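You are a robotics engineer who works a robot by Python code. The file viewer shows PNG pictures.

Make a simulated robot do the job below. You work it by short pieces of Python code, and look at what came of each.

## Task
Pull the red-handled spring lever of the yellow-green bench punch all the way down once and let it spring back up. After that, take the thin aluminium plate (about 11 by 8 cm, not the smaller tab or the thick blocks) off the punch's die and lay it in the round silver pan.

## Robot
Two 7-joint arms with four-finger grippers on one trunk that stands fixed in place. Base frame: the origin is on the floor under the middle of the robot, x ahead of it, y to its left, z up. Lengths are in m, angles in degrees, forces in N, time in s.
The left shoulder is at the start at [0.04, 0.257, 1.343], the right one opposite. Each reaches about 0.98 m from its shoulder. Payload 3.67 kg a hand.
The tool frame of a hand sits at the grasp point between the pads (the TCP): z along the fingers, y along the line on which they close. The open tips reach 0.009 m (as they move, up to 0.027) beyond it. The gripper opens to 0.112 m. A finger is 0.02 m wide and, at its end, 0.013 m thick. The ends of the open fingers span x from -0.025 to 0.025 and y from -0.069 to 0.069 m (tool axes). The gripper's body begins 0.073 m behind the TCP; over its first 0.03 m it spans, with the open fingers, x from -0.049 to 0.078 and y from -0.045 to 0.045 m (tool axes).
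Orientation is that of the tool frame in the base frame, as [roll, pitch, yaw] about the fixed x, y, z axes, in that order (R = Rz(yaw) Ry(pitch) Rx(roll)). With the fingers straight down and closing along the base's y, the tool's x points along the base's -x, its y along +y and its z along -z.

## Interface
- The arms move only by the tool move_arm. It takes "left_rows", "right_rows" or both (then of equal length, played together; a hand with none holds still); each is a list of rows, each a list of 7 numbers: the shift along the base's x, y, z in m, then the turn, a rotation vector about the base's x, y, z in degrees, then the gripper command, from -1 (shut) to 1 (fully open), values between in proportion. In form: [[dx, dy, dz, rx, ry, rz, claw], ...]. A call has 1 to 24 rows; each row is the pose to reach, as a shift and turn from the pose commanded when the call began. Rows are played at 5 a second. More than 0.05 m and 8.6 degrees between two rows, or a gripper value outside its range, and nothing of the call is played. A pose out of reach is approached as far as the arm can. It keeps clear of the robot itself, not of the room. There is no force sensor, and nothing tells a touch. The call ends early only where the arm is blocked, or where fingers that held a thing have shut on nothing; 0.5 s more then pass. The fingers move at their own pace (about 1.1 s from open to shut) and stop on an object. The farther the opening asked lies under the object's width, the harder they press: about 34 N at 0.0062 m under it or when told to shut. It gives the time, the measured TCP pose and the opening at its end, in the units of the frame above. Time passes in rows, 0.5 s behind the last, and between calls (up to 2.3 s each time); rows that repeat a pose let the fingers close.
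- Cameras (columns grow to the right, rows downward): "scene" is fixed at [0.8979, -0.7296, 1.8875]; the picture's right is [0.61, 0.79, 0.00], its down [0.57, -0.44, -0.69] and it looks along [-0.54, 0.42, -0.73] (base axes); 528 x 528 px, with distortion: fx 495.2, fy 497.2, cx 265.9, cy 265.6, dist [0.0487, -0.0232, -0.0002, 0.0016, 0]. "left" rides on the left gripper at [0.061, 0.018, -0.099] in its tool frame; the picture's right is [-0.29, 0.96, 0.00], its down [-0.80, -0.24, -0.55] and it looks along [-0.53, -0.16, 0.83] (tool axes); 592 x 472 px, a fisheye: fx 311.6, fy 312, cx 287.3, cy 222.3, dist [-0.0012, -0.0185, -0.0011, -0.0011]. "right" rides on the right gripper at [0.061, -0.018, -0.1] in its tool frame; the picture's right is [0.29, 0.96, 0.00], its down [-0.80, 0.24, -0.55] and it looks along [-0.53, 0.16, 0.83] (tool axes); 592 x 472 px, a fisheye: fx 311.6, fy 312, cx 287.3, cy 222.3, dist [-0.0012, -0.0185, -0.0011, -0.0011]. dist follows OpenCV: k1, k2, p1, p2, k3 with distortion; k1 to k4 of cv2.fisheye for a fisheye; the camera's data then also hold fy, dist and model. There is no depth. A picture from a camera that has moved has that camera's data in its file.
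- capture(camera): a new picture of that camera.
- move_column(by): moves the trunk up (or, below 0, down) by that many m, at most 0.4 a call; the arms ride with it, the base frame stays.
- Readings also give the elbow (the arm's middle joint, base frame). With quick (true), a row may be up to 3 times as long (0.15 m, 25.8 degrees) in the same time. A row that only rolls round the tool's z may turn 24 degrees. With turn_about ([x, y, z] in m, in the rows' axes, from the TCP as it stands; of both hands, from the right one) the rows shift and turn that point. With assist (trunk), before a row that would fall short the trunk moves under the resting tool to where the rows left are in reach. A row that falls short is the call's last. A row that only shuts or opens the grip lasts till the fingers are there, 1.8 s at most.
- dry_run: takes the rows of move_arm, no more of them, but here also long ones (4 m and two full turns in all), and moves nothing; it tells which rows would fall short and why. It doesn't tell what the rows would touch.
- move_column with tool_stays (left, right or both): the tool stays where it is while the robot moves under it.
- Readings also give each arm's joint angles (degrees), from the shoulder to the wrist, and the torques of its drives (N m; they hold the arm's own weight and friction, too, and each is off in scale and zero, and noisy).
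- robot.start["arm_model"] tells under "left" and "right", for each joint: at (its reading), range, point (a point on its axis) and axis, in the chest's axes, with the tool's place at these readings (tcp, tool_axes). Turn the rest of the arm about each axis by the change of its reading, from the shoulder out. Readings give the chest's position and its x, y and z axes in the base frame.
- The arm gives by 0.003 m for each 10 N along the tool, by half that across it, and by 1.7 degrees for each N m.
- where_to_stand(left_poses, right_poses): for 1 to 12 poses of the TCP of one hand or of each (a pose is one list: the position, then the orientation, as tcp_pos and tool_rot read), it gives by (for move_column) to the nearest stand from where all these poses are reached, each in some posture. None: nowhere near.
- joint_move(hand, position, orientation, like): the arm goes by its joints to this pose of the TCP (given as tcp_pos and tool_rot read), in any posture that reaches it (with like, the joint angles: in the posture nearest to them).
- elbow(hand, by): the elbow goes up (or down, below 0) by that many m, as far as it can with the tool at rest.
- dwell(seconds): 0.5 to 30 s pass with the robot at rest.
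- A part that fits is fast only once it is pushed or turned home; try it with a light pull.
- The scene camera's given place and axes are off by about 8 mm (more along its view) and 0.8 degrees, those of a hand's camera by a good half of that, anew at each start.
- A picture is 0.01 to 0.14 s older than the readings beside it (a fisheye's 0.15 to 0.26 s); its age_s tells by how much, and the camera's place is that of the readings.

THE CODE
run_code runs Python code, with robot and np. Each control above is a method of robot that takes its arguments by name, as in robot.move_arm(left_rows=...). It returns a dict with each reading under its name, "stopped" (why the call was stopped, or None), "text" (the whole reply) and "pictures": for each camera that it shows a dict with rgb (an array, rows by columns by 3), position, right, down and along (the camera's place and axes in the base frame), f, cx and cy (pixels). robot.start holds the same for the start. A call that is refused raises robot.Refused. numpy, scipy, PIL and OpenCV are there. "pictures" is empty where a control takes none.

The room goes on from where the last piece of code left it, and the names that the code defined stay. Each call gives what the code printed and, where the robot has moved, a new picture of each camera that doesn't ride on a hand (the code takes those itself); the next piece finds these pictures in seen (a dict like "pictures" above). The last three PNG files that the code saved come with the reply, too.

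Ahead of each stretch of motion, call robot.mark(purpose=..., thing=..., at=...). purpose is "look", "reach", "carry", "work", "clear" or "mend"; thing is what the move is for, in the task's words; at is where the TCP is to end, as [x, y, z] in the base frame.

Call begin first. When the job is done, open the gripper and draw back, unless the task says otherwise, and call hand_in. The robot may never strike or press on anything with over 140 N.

Request:
begin()

```text
The code runs in /workdir/runs/start0.
t: 0.0
left_tcp_pos: [0.4295, -0.0371, 1.5243]
left_tool_rot: [-180.0, -0.2, -179.9]
left_gripper_width: 0.1121
left_joint angles: [127.6, 12.9, -77.8, 77.0, -55.6, 115.1, -103.8]
left_joint torques: [26.66, 4.39, 15.35, -4.42, 0.24, -0.01, 0.3]
left_elbow: [0.311, 0.3034, 1.5609]
right_tcp_pos: [0.3762, -0.5606, 1.5378]
right_tool_rot: [179.9, 0.0, 180.0]
right_gripper_width: 0.112
right_joint angles: [13.7, 131.0, 7.0, 81.4, 129.7, -114.4, -2.2]
right_joint torques: [8.62, 18.89, 9.5, -5.84, -0.01, 0.03, -0.09]
right_elbow: [0.0165, -0.5171, 1.5773]
trunk travel left (down, up): [-0.463, 0.051]
chest position: [0.0047, -0.0023, 1.3431]
chest axes: [[1.0, 0.0, -0.0034], [0.0, 1.0, 0.0021], [0.0034, -0.0021, 1.0]]
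at 0 s; pictures: scene
```

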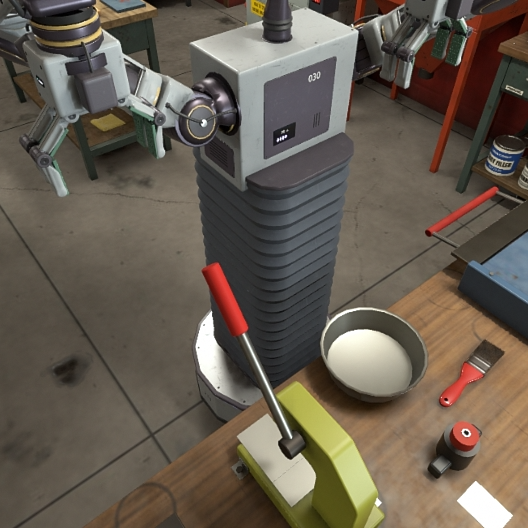

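```python
from PIL import Image
import cv2
print(robot.start.keys())
for k,v in robot.start.items():
    if k not in('pictures','text'): print(k,v)
P={}
for c in ['scene','left','right']:
    r=robot.capture(camera=c)
    p=r['pictures'][c]; P[c]=p
    print(c,{k:v for k,v in p.items() if k!='rgb'})
    Image.fromarray(p['rgb']).resize((p['rgb'].shape[1]*2,p['rgb'].shape[0]*2),Image.LANCZOS).save(f'{c}0.png')
```

```text
dict_keys(['stopped', 'text', 't', 'left_tcp_pos', 'left_tool_rot', 'left_gripper_width', 'left_joint angles', 'left_joint torques', 'left_elbow', 'right_tcp_pos', 'right_tool_rot', 'right_gripper_width', 'right_joint angles', 'right_joint torques', 'right_elbow', 'trunk travel left (down, up)', 'chest position', 'chest axes', 'pictures', 'arm_model'])
stopped None
t 0.0
left_tcp_pos [0.4295, -0.0371, 1.5243]
left_tool_rot [-180.0, -0.2, -179.9]
left_gripper_width 0.1121
left_joint angles [127.6, 12.9, -77.8, 77.0, -55.6, 115.1, -103.8]
left_joint torques [26.66, 4.39, 15.35, -4.42, 0.24, -0.01, 0.3]
left_elbow [0.311, 0.3034, 1.5609]
right_tcp_pos [0.3762, -0.5606, 1.5378]
right_tool_rot [179.9, 0.0, 180.0]
right_gripper_width 0.112
right_joint angles [13.7, 131.0, 7.0, 81.4, 129.7, -114.4, -2.2]
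right_joint torques [8.62, 18.89, 9.5, -5.84, -0.01, 0.03, -0.09]
right_elbow [0.0165, -0.5171, 1.5773]
trunk travel left (down, up) [-0.463, 0.051]
chest position [0.0047, -0.0023, 1.3431]
chest axes [[1.0, 0.0, -0.0034], [0.0, 1.0, 0.0021], [0.0034, -0.0021, 1.0]]
arm_model {'left': {'at': [127.6, 12.89, -77.79, 77.03, -55.64, 115.12, -103.83], 'range': [[-66.0, 170.0], [-23.0, 147.0], [-147.0, 147.0], [2.0, 144.0], [-164.0, 164.0], [-115.0, 115.0], [-172.0, 172.0]], 'point': [[0.0354, 0.1839, 0.0007], [0.0354, 0.2594, 0.0005], [0.1167, 0.283, 0.0634], [0.3075, 0.3074, 0.2201], [0.3589, 0.2092, 0.2916], [0.4172, -0.0292, 0.4081], [0.4175, -0.0294, 0.3531]], 'axis': [[0.0, -1.0, 0.0021], [-0.6129, 0.0017, 0.7902], [-0.7703, -0.2243, -0.597], [0.6363, -0.2077, -0.743], [-0.2144, 0.8775, -0.429], [0.9709, 0.2396, 0.0048], [-0.0058, 0.0036, 1.0]], 'slides': [False, False, False, False, False, False, False], 'tcp': [0.4185, -0.03, 0.1866], 'tool_axes': [[-1.0, -0.0006, -0.0058], [-0.0006, 1.0, -0.0036], [0.0058, -0.0036, -1.0]]}, 'right': {'at': [13.65, 130.99, 6.97, 81.43, 129.7, -114.35, -2.16], 'range': [[-66.0, 170.0], [-23.0, 147.0], [-147.0, 147.0], [2.0, 144.0], [-164.0, 164.0], [-115.0, 115.0], [-172.0, 172.0]], 'point': [[0.0354, -0.1782, 0.0014], [0.0354, -0.2537, 0.0016], [0.0189, -0.3331, 0.0689], [0.0107, -0.5159, 0.2365], [0.1172, -0.5446, 0.3088], [0.3639, -0.5535, 0.4223], [0.3642, -0.5537, 0.3673]], 'axis': [[0.0, -1.0, 0.0021], [-0.9709, -0.0005, -0.2393], [-0.157, -0.7535, 0.6385], [-0.2972, 0.6526, 0.697], [0.9079, -0.0328, 0.4179], [-0.0375, -0.9993, 0.0031], [0.006, -0.0033, -1.0]], 'slides': [False, False, False, False, False, False, False], 'tcp': [0.3652, -0.5542, 0.2008], 'tool_axes': [[-1.0, -0.0002, -0.006], [-0.0001, 1.0, -0.0033], [0.006, -0.0033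, -1.0]]}}
scene {'position': array([ 0.8979, -0.7296,  1.8875]), 'right': array([0.6115, 0.7913, 0.    ]), 'down': array([ 0.5747, -0.4441, -0.6874]), 'along': array([-0.5439,  0.4203, -0.7263]), 'f': 495.2, 'cx': 265.9, 'cy': 265.6, 'fy': 497.2, 'dist': array([ 0.0487, -0.0232, -0.0002,  0.0016,  0.    ]), 'model': 'radial', 'age_s': 0.071}
left {'position': array([ 0.3683, -0.0192,  1.6252]), 'right': array([2.862e-01, 9.582e-01, 6.000e-04]), 'down': array([ 0.7984, -0.2388,  0.5528]), 'along': array([ 0.5298, -0.1578, -0.8333]), 'f': 311.6, 'cx': 287.3, 'cy': 222.3, 'fy': 312.0, 'dist': array([-0.0012, -0.0185, -0.0011, -0.0011]), 'model': 'fisheye', 'age_s': 0.159}
right {'position': array([ 0.3143, -0.5783,  1.6368]), 'right': array([-0.2892,  0.9573,  0.0026]), 'down': array([0.7976, 0.2394, 0.5537]), 'along': array([ 0.5294,  0.1622, -0.8327]), 'f': 311.6, 'cx': 287.3, 'cy': 222.3, 'fy': 312.0, 'dist': array([-0.0012, -0.0185, -0.0011, -0.0011]), 'model': 'fisheye', 'age_s': 0.251}
at 0 s; pictures: scene0.png, left0.png, right0.png
```

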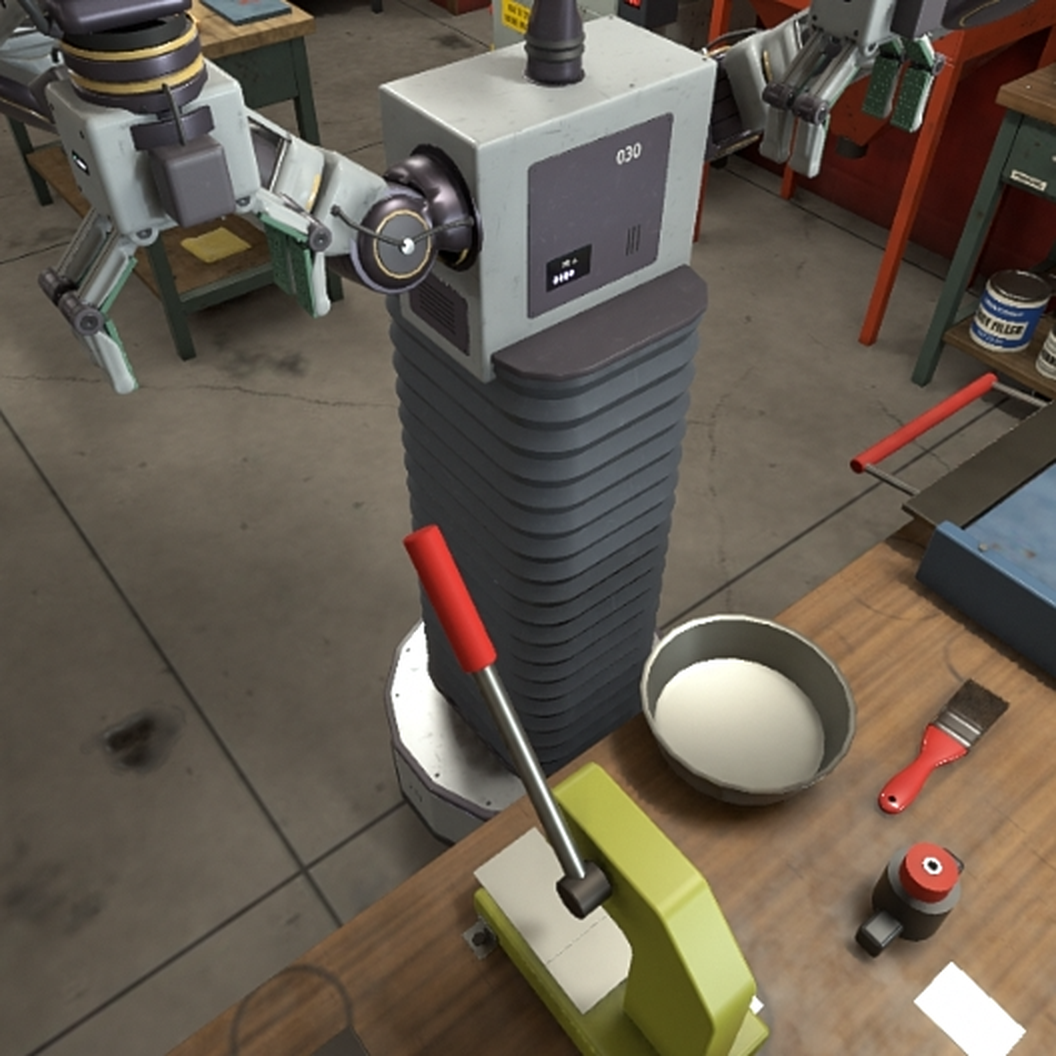

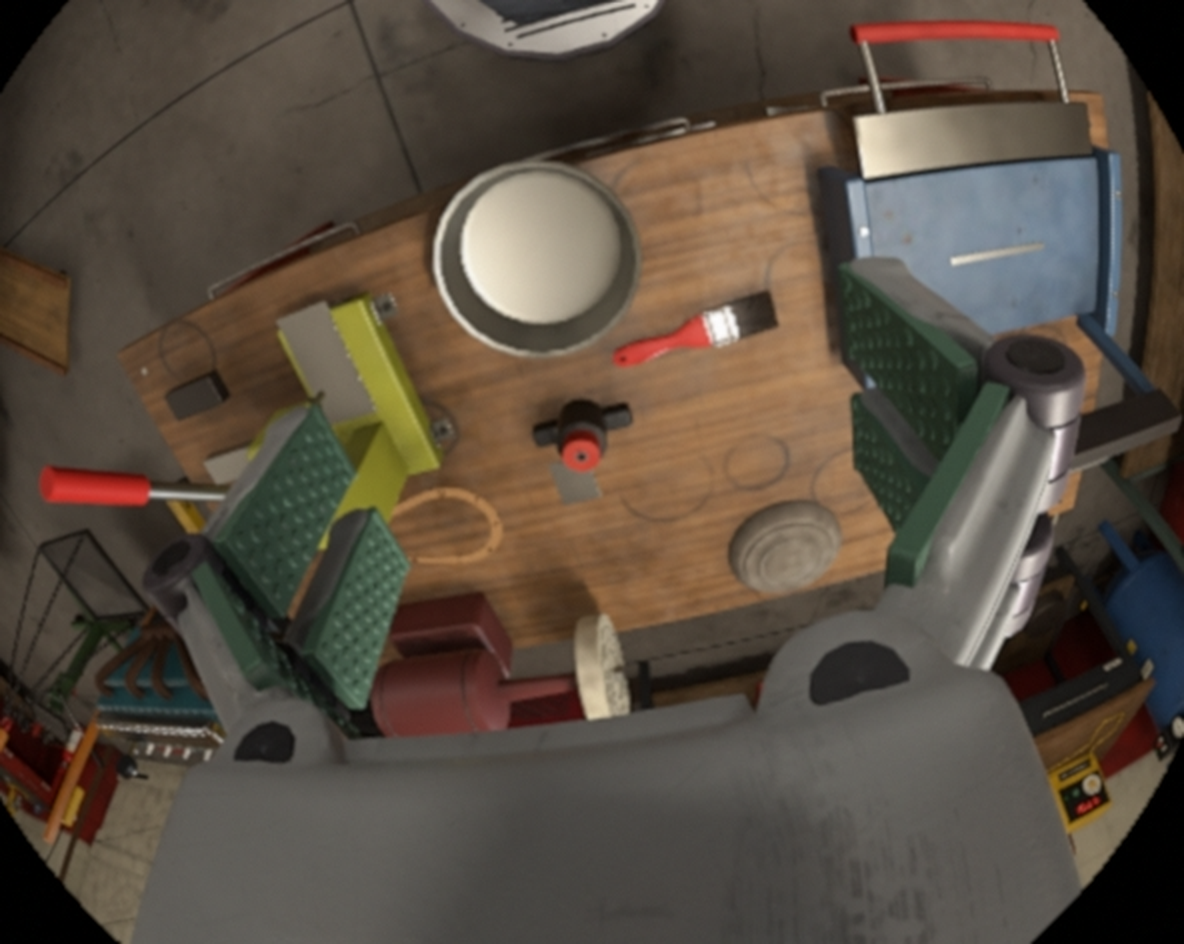

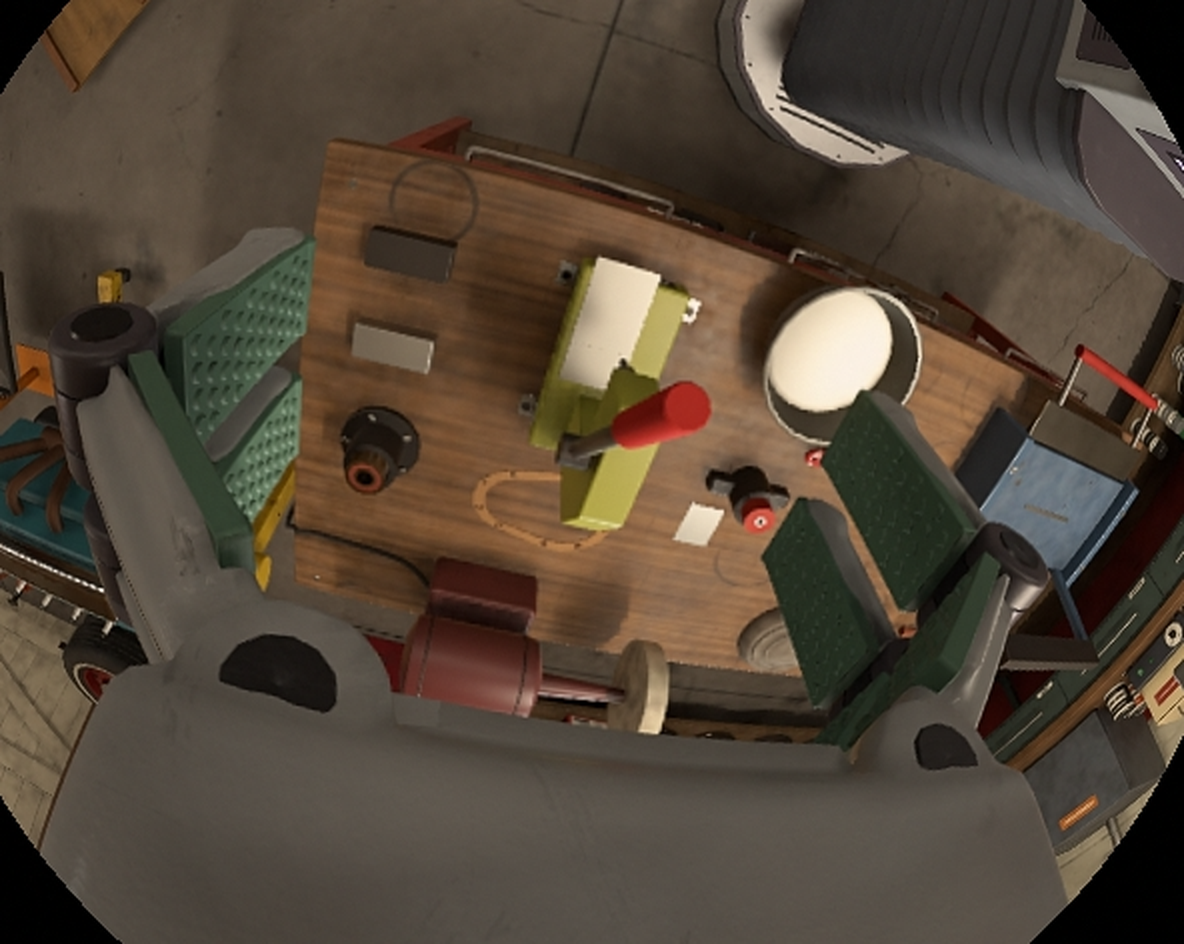

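```python
from scipy.spatial.transform import Rotation as Ro
from scipy.optimize import least_squares
from PIL import ImageDraw
def K(p): return np.array([[p['f'],0,p['cx']],[0,p['fy'],p['cy']],[0,0,1.]])
def Rc(p): return np.array([p['right'],p['down'],p['along']]).T
def ray(p,uv):
    a=np.array(uv,float).reshape(1,1,2)
    if p['model']=='fisheye': n=cv2.fisheye.undistortPoints(a,K(p),np.array(p['dist'],float))
    else: n=cv2.undistortPoints(a,K(p),np.array(p['dist'],float))
    d=Rc(p)@np.array([n[0,0,0],n[0,0,1],1]); return np.array(p['position'],float),d/np.linalg.norm(d)
def proj(p,X):
    X=np.array(X,float).reshape(-1,3); c=(X-p['position'])@Rc(p)
    if p['model']=='fisheye':
        r=np.hypot(c[:,0],c[:,1]); th=np.arctan2(r,c[:,2]); k=p['dist']
        td=th*(1+k[0]*th**2+k[1]*th**4+k[2]*th**6+k[3]*th**8)
        s=td/np.maximum(r,1e-9)
        return np.c_[p['f']*c[:,0]*s+p['cx'],p['fy']*c[:,1]*s+p['cy']]
    u,_=cv2.projectPoints(c.reshape(-1,1,3),np.zeros(3),np.zeros(3),K(p),np.array(p['dist'],float)); return u.reshape(-1,2)
def tri(obs):
    A=np.zeros((3,3));b=np.zeros(3);rs=[ray(p,uv) for p,uv in obs]
    for o,d in rs:
        M=np.eye(3)-np.outer(d,d);A+=M;b+=M@o
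    X=np.linalg.solve(A,b)
    return X.round(4),[round(float(np.linalg.norm(np.cross(X-o,d))),4) for o,d in rs]
def onz(p,uv,z):
    o,d=ray(p,uv); return (o+d*(z-o[2])/d[2]).round(4)
def crop(p,box,s,name,pts=None,grid=10):
    x0,y0,x1,y1=box
    im=Image.fromarray(p['rgb']).crop(box).resize(((x1-x0)*s,(y1-y0)*s),Image.BICUBIC)
    d=ImageDraw.Draw(im)
    for x in range((x0//grid+1)*grid,x1,grid):
        X=(x-x0+.5)*s; d.line([X,0,X,6],fill='yellow'); d.text((X-8,8),str(x),fill='yellow')
    for y in range((y0//grid+1)*grid,y1,grid):
        Y=(y-y0+.5)*s; d.line([0,Y,6,Y],fill='yellow'); d.text((8,Y-5),str(y),fill='yellow')
    for x in range((x0//grid+1)*grid,x1,grid):
        for y in range((y0//grid+1)*grid,y1,grid):
            X=(x-x0+.5)*s;Y=(y-y0+.5)*s; d.point([X,Y],fill='cyan')
    if pts is not None:
        for u,v in pts:
            X=(u-x0+.5)*s;Y=(v-y0+.5)*s; d.ellipse([X-3,Y-3,X+3,Y+3],outline='magenta')
    im.save(name)
crop(P['scene'],(220,360,400,528),6,'a.png')
crop(P['right'],(245,115,375,275),7,'b.png')
crop(P['left'],(110,130,245,260),8,'c.png')
```

```text
at 0 s; pictures: a.png, b.png, c.png
```

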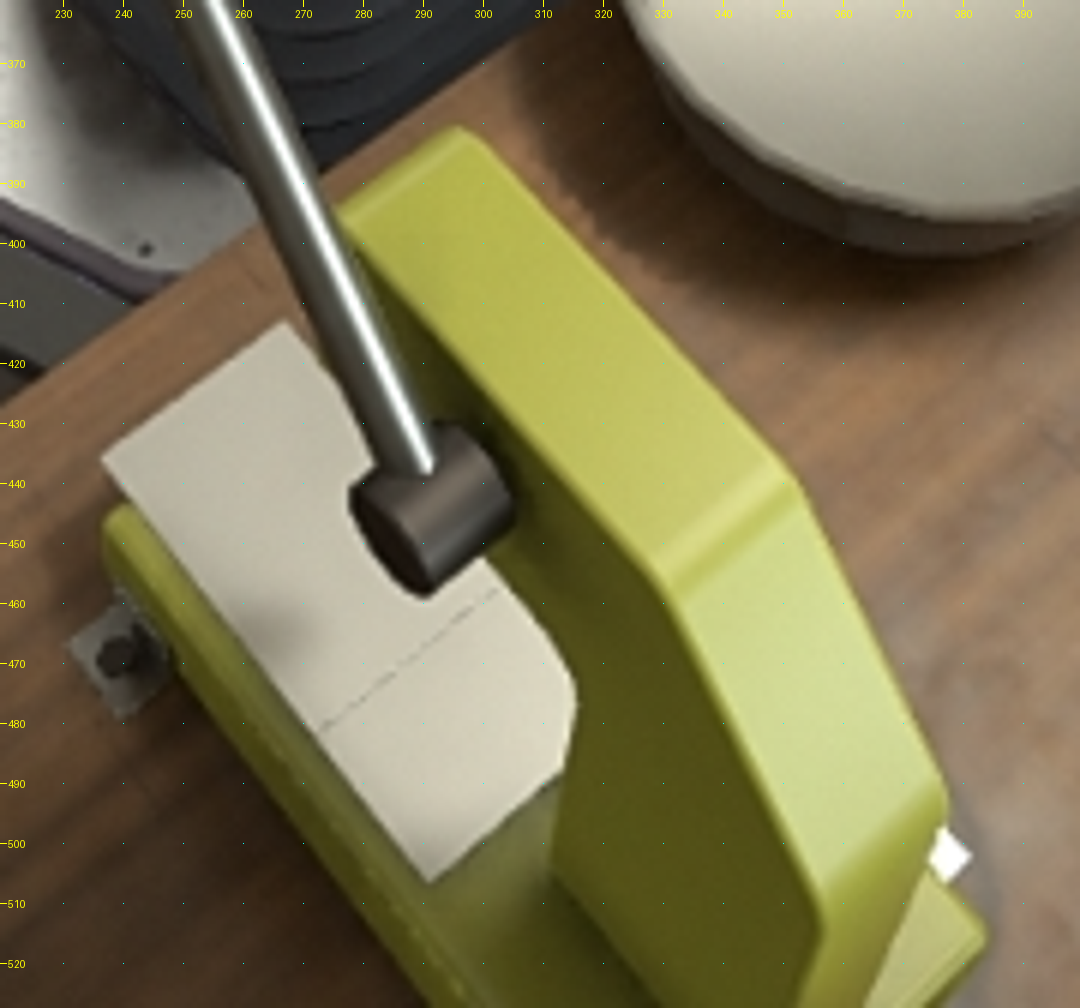

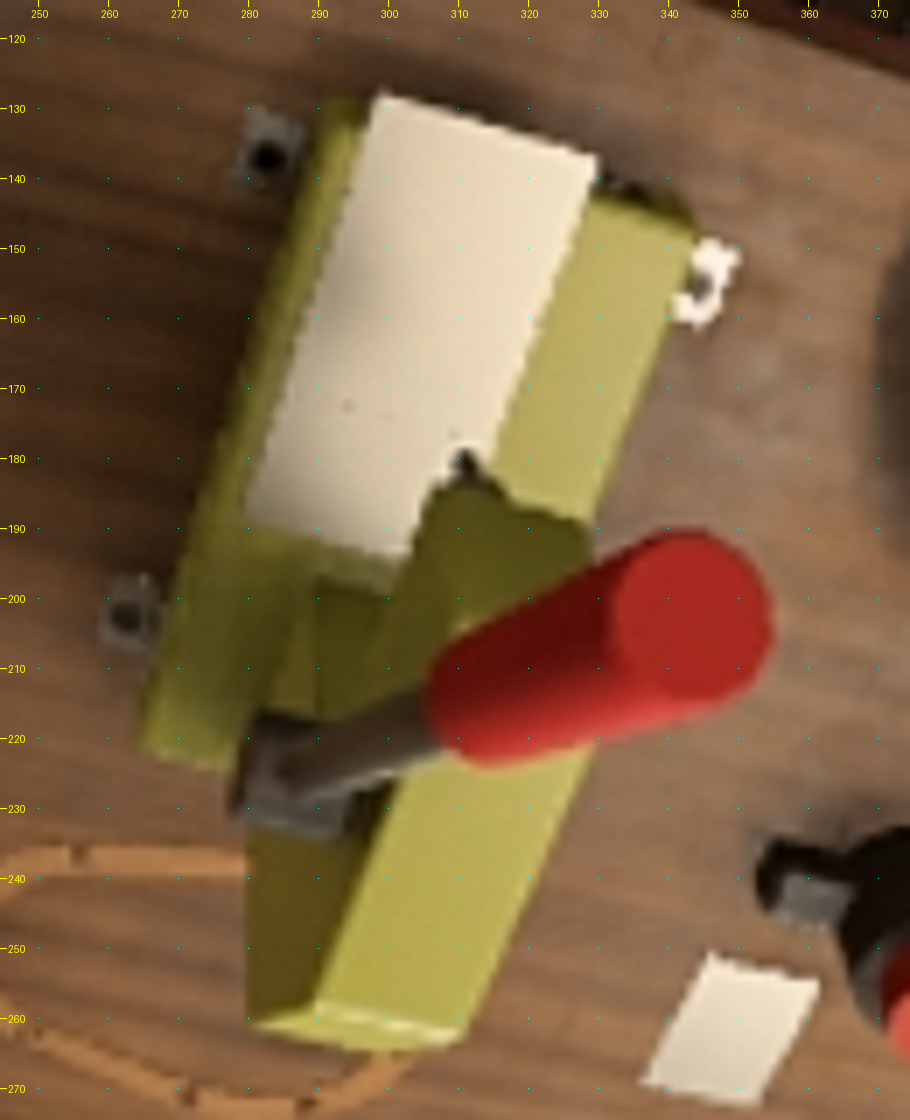

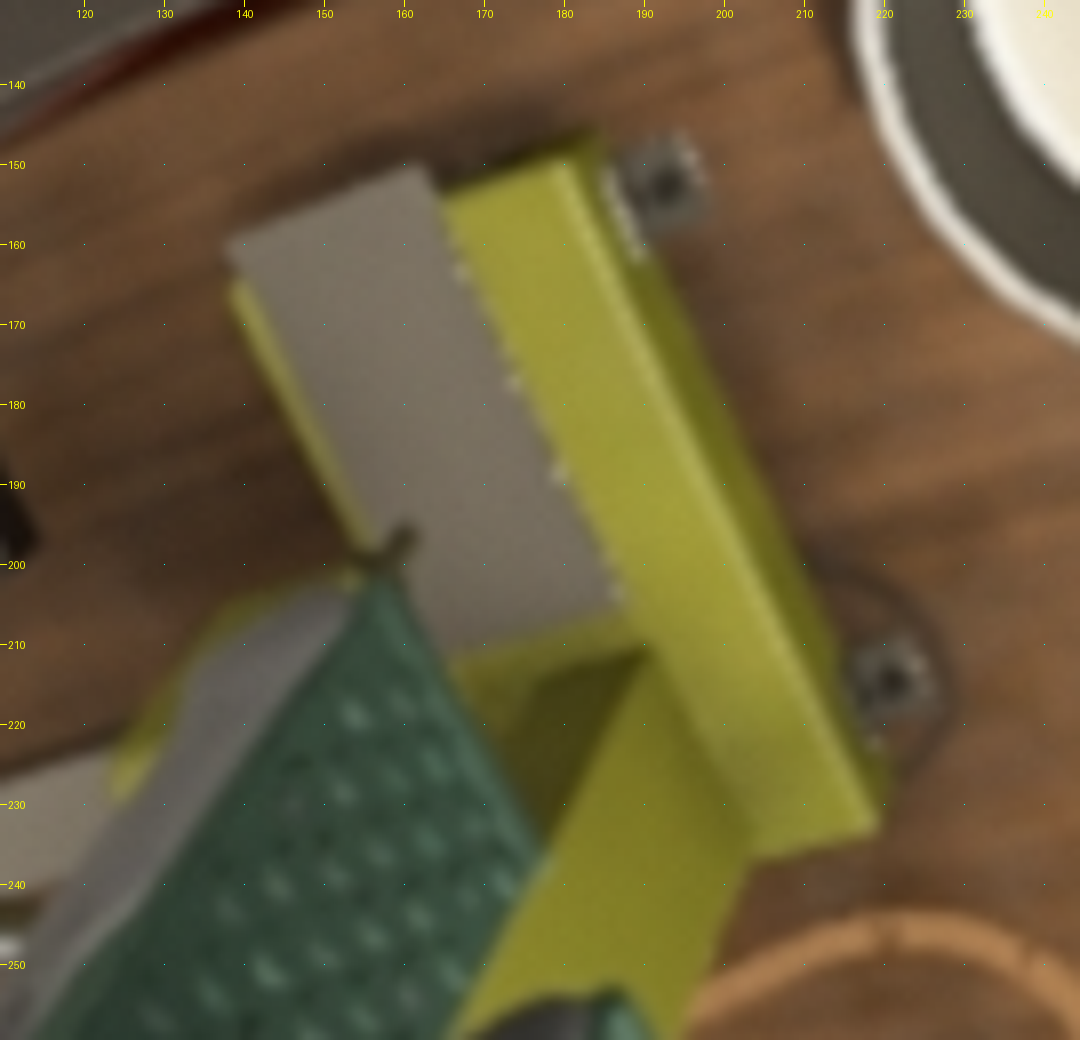

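```python
crop(P['scene'],(180,245,290,375),8,'a.png')
crop(P['left'],(5,215,125,275),9,'b.png')
crop(P['scene'],(400,400,528,528),8,'c.png')
S,L,R=P['scene'],P['left'],P['right']
print('plate near -y',tri([(S,(236.2,435.7)),(R,(298.5,127.6)),(L,(137.3,159.8))]))
print('plate near +y',tri([(S,(266.8,412.7)),(R,(330,137)),(L,(162.3,149.8))]))
print('die far -y',tri([(S,(291,506.5)),(R,(278.8,188))]))
print('bolt',tri([(S,(239,469)),(R,(282.7,137))]))
print('bolt2',tri([(L,(192.5,152.5)),(R,(344.7,155.2))]))
```

```text
plate near -y (array([ 0.5116, -0.4922,  0.8998]), [0.0133, 0.0038, 0.0114])
plate near +y (array([ 0.5112, -0.4101,  0.8993]), [0.0147, 0.0034, 0.0131])
die far -y (array([ 0.6784, -0.4951,  0.9095]), [0.006, 0.006])
bolt (array([ 0.5523, -0.5234,  0.8734]), [0.0075, 0.0075])
bolt2 (array([ 0.562 , -0.342 ,  0.8608]), [0.0049, 0.0049])
at 0 s; pictures: a.png, b.png, c.png
```

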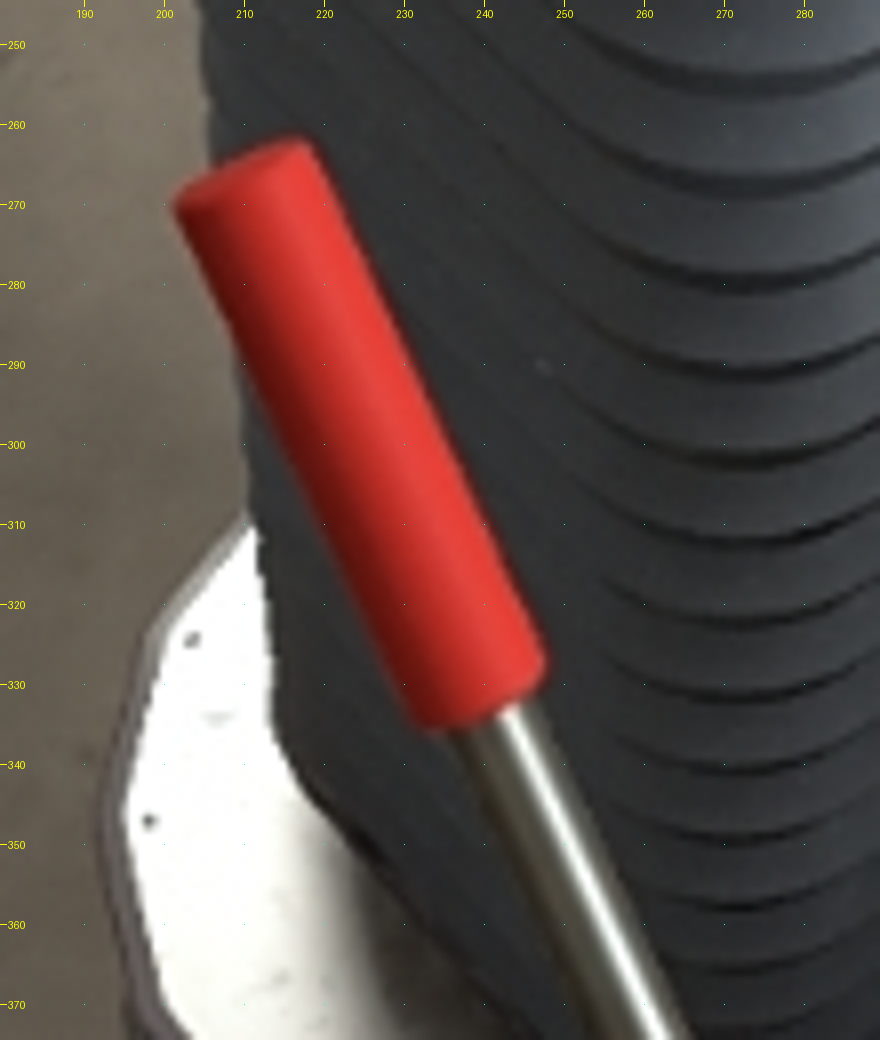

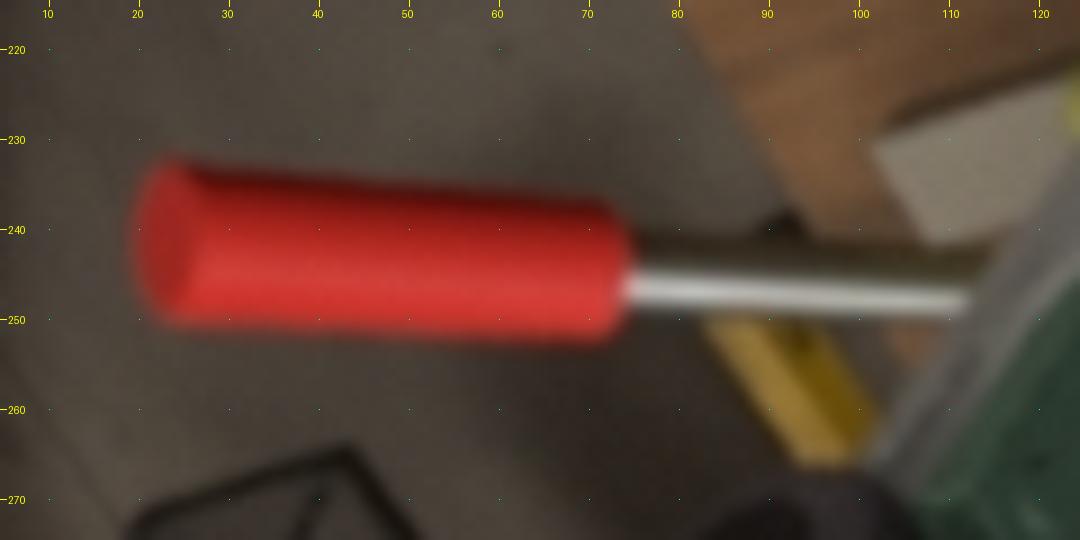

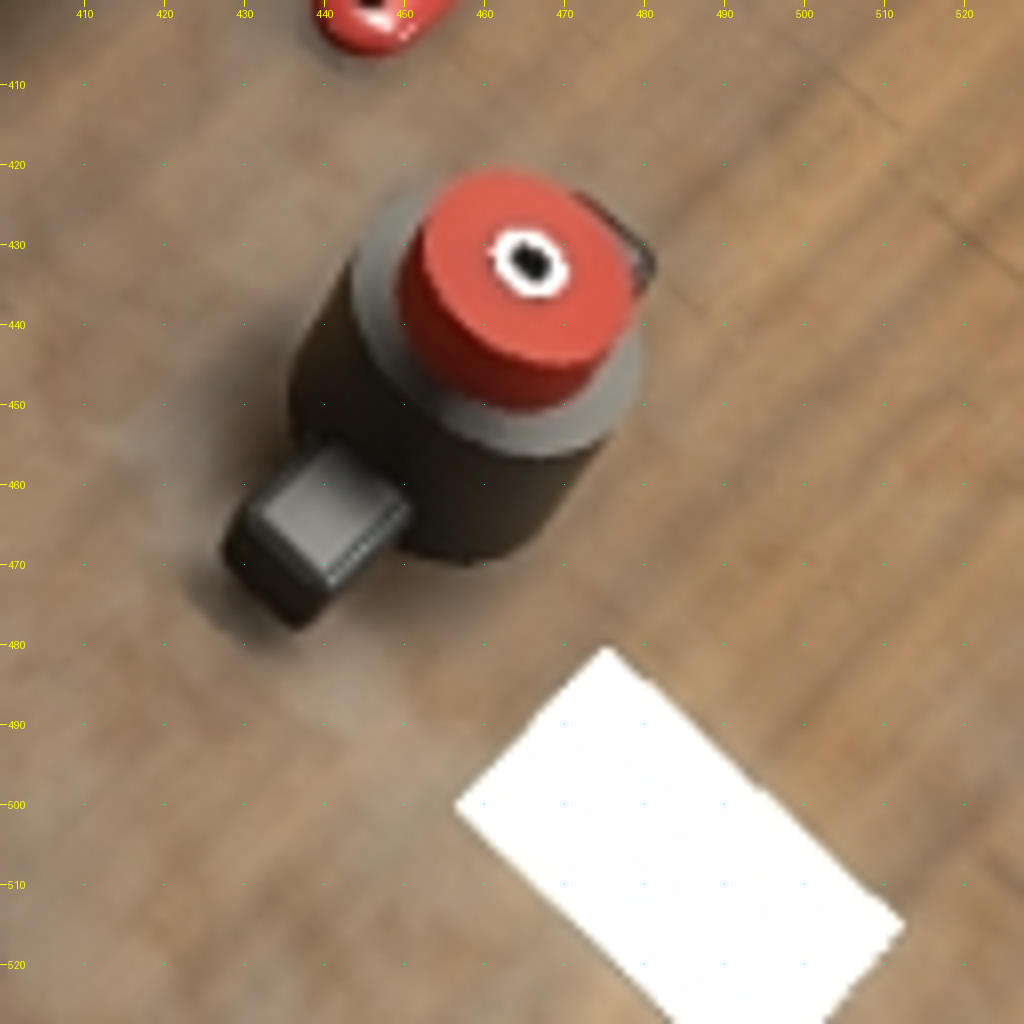

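```python
crop(P['right'],(330,130,480,280),7,'a.png')
crop(P['left'],(205,70,405,260),5,'b.png')
crop(P['scene'],(305,295,515,425),5,'c.png')
```

```text
at 0 s; pictures: a.png, b.png, c.png
```

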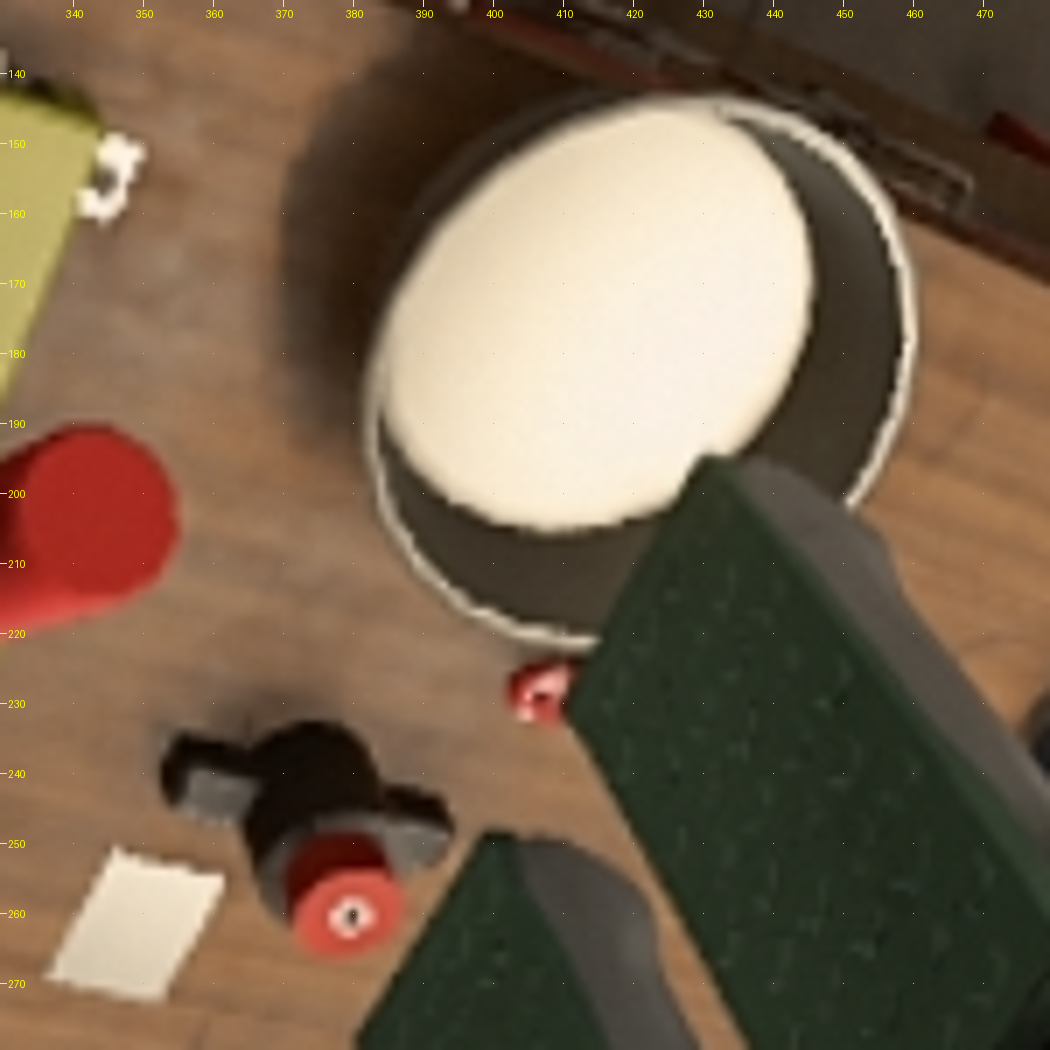

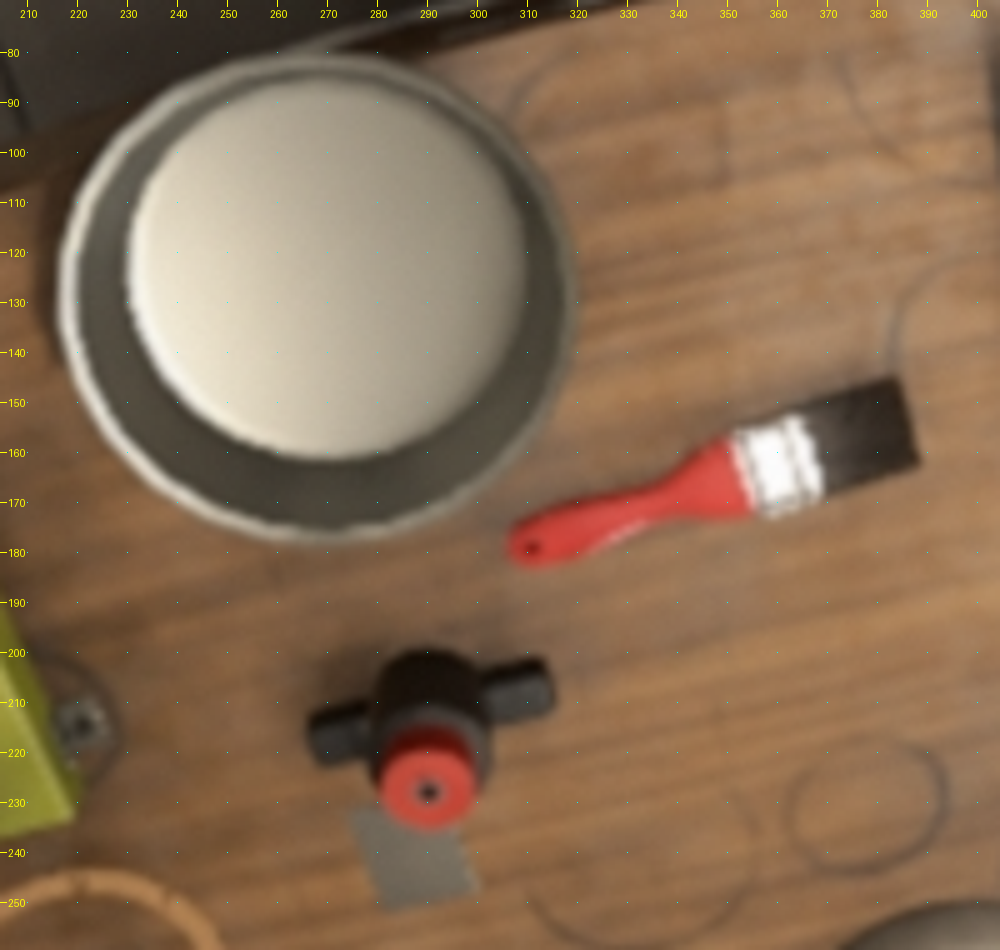

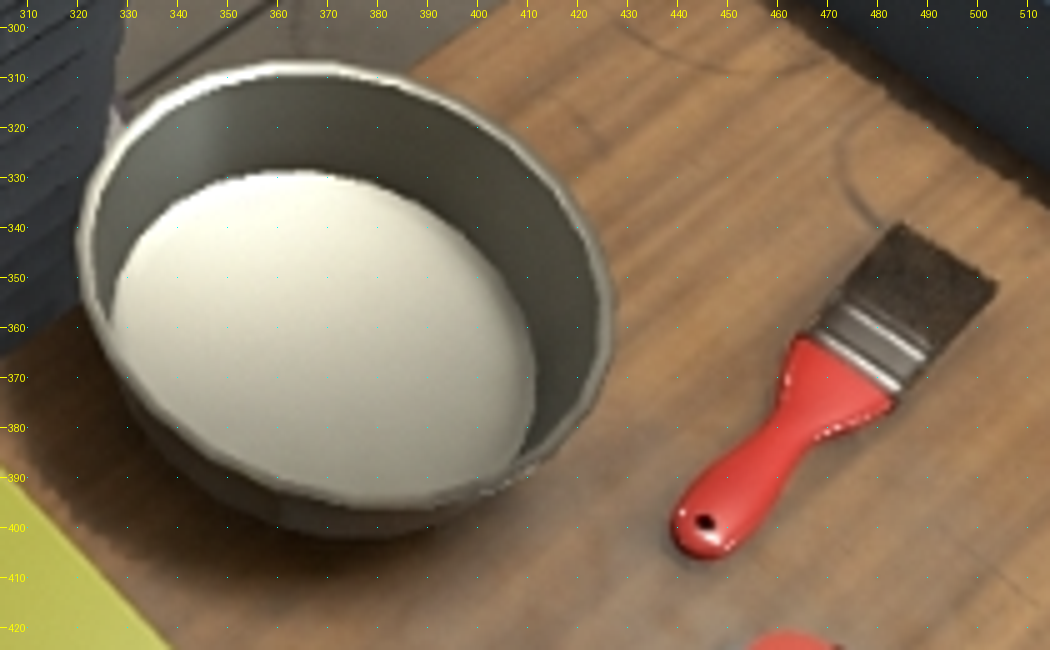

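```python
PIC={'S':('scene',S),'L':('left',L),'R':('right',R)}
OBS={
'pl_a':{'S':(236.2,435.7),'R':(298.5,127.6),'L':(137.3,159.8)},
'pl_b':{'S':(266.8,412.7),'R':(330,137),'L':(162.3,149.8)},
'die_far':{'S':(291,506.5),'R':(278.8,188)},
'bolt':{'S':(239,469),'R':(282.7,137)},
'bolt2':{'L':(192.5,152.5),'R':(344.7,155.2)},
'valve':{'S':(465.7,432.2),'R':(379.8,260.3),'L':(290.4,227.8)},
'tab_a':{'S':(456,500),'R':(345.8,250.5),'L':(274,232)},
'tab_b':{'S':(475.2,480),'R':(361.7,254.7)},
'tab_c':{'S':(512.8,515),'R':(352.8,272.5),'L':(300.5,247)},
'tab_d':{'R':(335.8,269.3),'L':(282,252)},
'bhole':{'S':(445.5,398.8),'L':(311,179),'R':(407,229)},
'br1':{'S':(484.5,339),'L':(384,144.5)},
'br2':{'S':(504,351.5),'L':(388.7,162)},
'htop':{'S':(210,266),'R':(343.3,202.3),'L':(23,241.3)},
'hbot':{'S':(239,330.5),'R':(314.3,215.2),'L':(71.5,245)},
}
CAMS=['scene','left','right']
def corr(p,e):
    q=dict(p); M=Rc(p); U,_,V=np.linalg.svd(M); M=U@V
    q['position']=np.array(p['position'])+M@e[:3]
    M2=M@Ro.from_rotvec(e[3:]).as_matrix(); q['right'],q['down'],q['along']=M2.T; return q
def BA(extra=None,verbose=True):
    global E,X
    names=list(OBS)
    X0=[tri([(PIC[k][1],uv) for k,uv in OBS[n].items()])[0] for n in names]
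    def f(x):
        e={c:x[6*i:6*i+6] for i,c in enumerate(CAMS)}; Xs=x[18:].reshape(-1,3); r=[]
        for c in CAMS:
            s=np.array([.005,.005,.008,*[np.radians(.5)]*3])*(1 if c=='scene' else .6)
            r+=list(e[c]/s)
        C={k:corr(p,e[c]) for k,(c,p) in PIC.items()}
        for n,Xn in zip(names,Xs):
            for k,uv in OBS[n].items(): r+=list((proj(C[k],Xn)[0]-uv)/.5)
        if extra: r+=list(extra(dict(zip(names,Xs)),C))
        return np.array(r)
    o=least_squares(f,np.r_[np.zeros(18),np.ravel(X0)],loss='soft_l1',f_scale=2,x_scale=.01)
    E={c:o.x[6*i:6*i+6] for i,c in enumerate(CAMS)}; X=dict(zip(names,o.x[18:].reshape(-1,3)))
    if verbose:
        for c in CAMS: print(c,(E[c][:3]*1000).round(1),np.degrees(E[c][3:]).round(2))
        for n in names: print(n,X[n].round(4),{k:(proj(corr(PIC[k][1],E[PIC[k][0]]),X[n])[0]-uv).round(1).tolist() for k,uv in OBS[n].items()})
def ex(X,C):
    return [(X['tab_a'][2]-X[k][2])/.0005 for k in('tab_b','tab_c','tab_d')]+[(X['pl_a'][2]-X['pl_b'][2])/.0005,(X['bolt'][2]-X['bolt2'][2])/.001]
BA(ex)
def cam(k): return corr(PIC[k][1],E[PIC[k][0]])
Sc,Lc,Rcc=cam('S'),cam('L'),cam('R')
print('hub/rod', tri([(Sc,(287,438)),(Rcc,(286.5,225))]))
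print('hub end', tri([(Sc,(284,450)),(Rcc,(279,223.5))]))
print('plate far', onz(Sc,(272.5,481.7),X['pl_a'][2]))
d=X['htop']-X['hbot'];print(d,np.linalg.norm(d),np.degrees(np.arctan2(d[2],-d[0])))
```

```text
scene [ 6.9  1.7 -1.2] [0.03 0.79 0.33]
left [-1.8 -1.6 -4.8] [ 0.11 -0.14 -0.26]
right [-0.5  0.5  1.8] [-0.32 -0.14  0.31]
pl_a [ 0.5158 -0.4881  0.9034] {'S': [-0.1, 0.1], 'R': [0.1, -0.0], 'L': [0.2, -0.0]}
pl_b [ 0.5158 -0.4065  0.9033] {'S': [0.2, 0.0], 'R': [0.2, -0.0], 'L': [-0.5, 0.1]}
die_far [ 0.6887 -0.488   0.9046] {'S': [-0.2, 0.1], 'R': [0.3, 0.1]}
bolt [ 0.5615 -0.5155  0.8683] {'S': [0.1, -0.1], 'R': [-0.2, 0.0]}
bolt2 [ 0.5608 -0.344   0.8684] {'L': [0.2, 0.2], 'R': [-0.0, -0.3]}
valve [ 0.8066 -0.1445  0.9579] {'S': [-0.2, -0.0], 'R': [-0.2, 0.2], 'L': [0.2, -0.1]}
tab_a [ 0.8686 -0.2148  0.8614] {'S': [0.2, -0.0], 'R': [-0.2, 0.4], 'L': [-0.2, -0.7]}
tab_b [ 0.8689 -0.1538  0.8615] {'S': [-0.1, 0.2], 'R': [0.5, 0.0]}
tab_c [ 0.9508 -0.1524  0.8614] {'S': [-0.2, -0.1], 'R': [-0.2, -0.1], 'L': [0.4, 0.4]}
tab_d [ 0.9523 -0.215   0.8614] {'R': [0.2, -0.0], 'L': [-0.1, 0.2]}
bhole [ 0.724  -0.0634  0.8768] {'S': [0.0, -0.1], 'L': [0.1, -0.1], 'R': [-0.4, 0.1]}
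br1 [0.6806 0.1478 0.8705] {'S': [-0.1, 0.0], 'L': [0.1, 0.0]}
br2 [0.7314 0.1517 0.8732] {'S': [0.2, -0.1], 'L': [-0.3, -0.2]}
htop [ 0.4574 -0.4733  1.3521] {'S': [-0.3, -0.2], 'R': [-0.1, 0.2], 'L': [0.4, -0.2]}
hbot [ 0.5294 -0.4742  1.2687] {'S': [0.7, 0.2], 'R': [0.1, -0.4], 'L': [-0.8, 0.2]}
hub/rod (array([ 0.6546, -0.4782,  1.1201]), [0.0003, 0.0003])
hub end (array([ 0.6629, -0.4914,  1.1088]), [0.0001, 0.0001])
plate far [ 0.6328 -0.4865  0.9034]
[-0.07205092  0.00095672  0.08340557] 0.1102213164849781 49.177506234105536
at 0 s; pictures: none, as the robot has not moved
```

```python
print('ram tip',tri([(Rcc,(311,179.5)),(Lc,(160.5,196))]))
print('head front top -y',tri([(Sc,(276.5,395)),(Rcc,(310,204))]))
print('head top back -y',tri([(Sc,(329,456)),(Rcc,(289.5,258.5))]),'+y',tri([(Sc,(352,439)),(Rcc,(310.5,262.5))]))
print('base front +y top',tri([(Lc,(180,149.5)),(Rcc,(344,148))]))
print('base back +y top',tri([(Lc,(219,232.5)),(Sc,(384,516))]))
print('base front -y top',tri([(Sc,(238,446)),(Rcc,(292,131.5))]))
# pan
rim={'S':[(365,308),(340,314),(324,331),(321,345),(328,367),(350,387),(380,395),(405,391),(422,374),(426,355),(419,335),(400,318)],
'L':[(270,82),(240,90),(222,110),(218,130),(226,155),(245,172),(270,177),(298,168),(314,150),(319,128),(312,104),(295,88)],
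'R':[(430,144),(448,150),(458,166),(459,182),(453,198),(410,221),(395,216),(385,204),(382.5,190)]}
bot={'S':[(365,328.5),(340,336),(328,352),(390,335),(405,351),(411.5,370)],'L':[(270,85.5),(230,125),(240,149),(270,161.5),(298,150),(309.5,123),(240,98)],'R':[(445.5,168),(441,152),(440,187),(410,205.3),(392,200),(385,190)]}
for nm,D in(('rim',rim),('bot',bot)):
    def f(x): return [np.hypot(*((lambda o,d:(o+d*(x[2]-o[2])/d[2]))(*ray(cam(k),uv))[:2]-x[:2]))-x[3] for k in D for uv in D[k]]
    o=least_squares(f,[.56,-.15,.9,.1]);print(nm,o.x.round(4),np.std(o.fun))
print('table edge',onz(Sc,(220,406),.86),onz(Sc,(400,302),.86),onz(Rcc,(165,71),.86))
AM=robot.start['arm_model']
def fk(q,hand='right',st=robot.start,pts=False):
    m=AM[hand];Rm=np.eye(3);t=np.zeros(3);J=[]
    for i in range(7):
        p=np.array(m['point'][i]);a=np.array(m['axis'][i]);a=a/np.linalg.norm(a)
        J.append(Rm@p+t)
        Ri=Ro.from_rotvec(a*np.radians(q[i]-m['at'][i])).as_matrix()
        t=t+Rm@(p-Ri@p);Rm=Rm@Ri
    C=np.array(st['chest axes']).T;c=np.array(st['chest position'])
    P_=C@(Rm@np.array(m['tcp'])+t)+c;T=C@Rm@np.array(m['tool_axes']).T
    if pts: return P_,T,np.array(J)@C.T+c
    return P_,T
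HUB=np.array([0.663,-0.475,1.109])
def levpose(th,a,r=.268,back=0):
    t=np.radians(th);a=np.radians(a)
    u=np.array([-np.cos(t),0,np.sin(t)]);y=np.array([np.sin(t),0,np.cos(t)])
    z=np.cos(a)*np.array([0,1,0])-np.sin(a)*u;x=np.cross(y,z)
    return HUB+r*u-back*z,np.array([x,y,z]).T
def rpy(M): return Ro.from_matrix(M).as_euler('xyz',degrees=True)
def mat(e): return Ro.from_euler('xyz',e,degrees=True).as_matrix()
CMD=[np.array(robot.start['right_tcp_pos']),mat(robot.start['right_tool_rot'])]
def rows(ps): return [[*map(float,p-CMD[0]),*map(float,Ro.from_matrix(M@CMD[1].T).as_rotvec(degrees=True)),float(g)] for p,M,g in ps]
for a in(0,20,35):
    ps=[(*levpose(50,a,back=.1),1)]+[(*levpose(t,a),1) for t in range(50,-41,-10)]
    r=robot.dry_run(right_rows=rows(ps));print(a,r['text'])
```

```text
ram tip (array([ 0.6106, -0.4304,  0.9734]), [0.0006, 0.0006])
head front top -y (array([ 0.5902, -0.4492,  1.13  ]), [0.0015, 0.0015])
head top back -y (array([ 0.7216, -0.4521,  1.1393]), [0.0005, 0.0005]) +y (array([ 0.7235, -0.4043,  1.1353]), [0.0001, 0.0001])
base front +y top (array([ 0.5341, -0.3612,  0.8967]), [0.0003, 0.0003])
base back +y top (array([ 0.805 , -0.3614,  0.8969]), [0.0007, 0.0007])
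base front -y top (array([ 0.5325, -0.4978,  0.8964]), [0.0019, 0.0019])
rim [ 0.552  -0.1244  0.9283  0.1182] 0.0010846627845529173
bot [ 0.5518 -0.1245  0.8696  0.0998] 0.001650230158526064
table edge [ 0.4206 -0.4653  0.86  ] [0.4707 0.0834 0.86  ] [ 0.4622 -0.8534  0.86  ]
0 right hand would fall short: row 1, 2, 3, 4, 5 (row 1: joint 5, 6 at its end (1 is at the shoulder); short by 0.159 m and 63.0 degrees; another posture of the arm reaches the last pose; with assist the robot looks for a place from which the rows are in reach)
20 every row is in reach
35 right hand would fall short: row 9, 10, 11 (row 9: joint 2, 3 at its end (1 is at the shoulder); short by 0.029 m and 7.0 degrees; another posture of the arm reaches the last pose; with assist the robot looks for a place from which the rows are in reach)
at 0 s; pictures: scene
```

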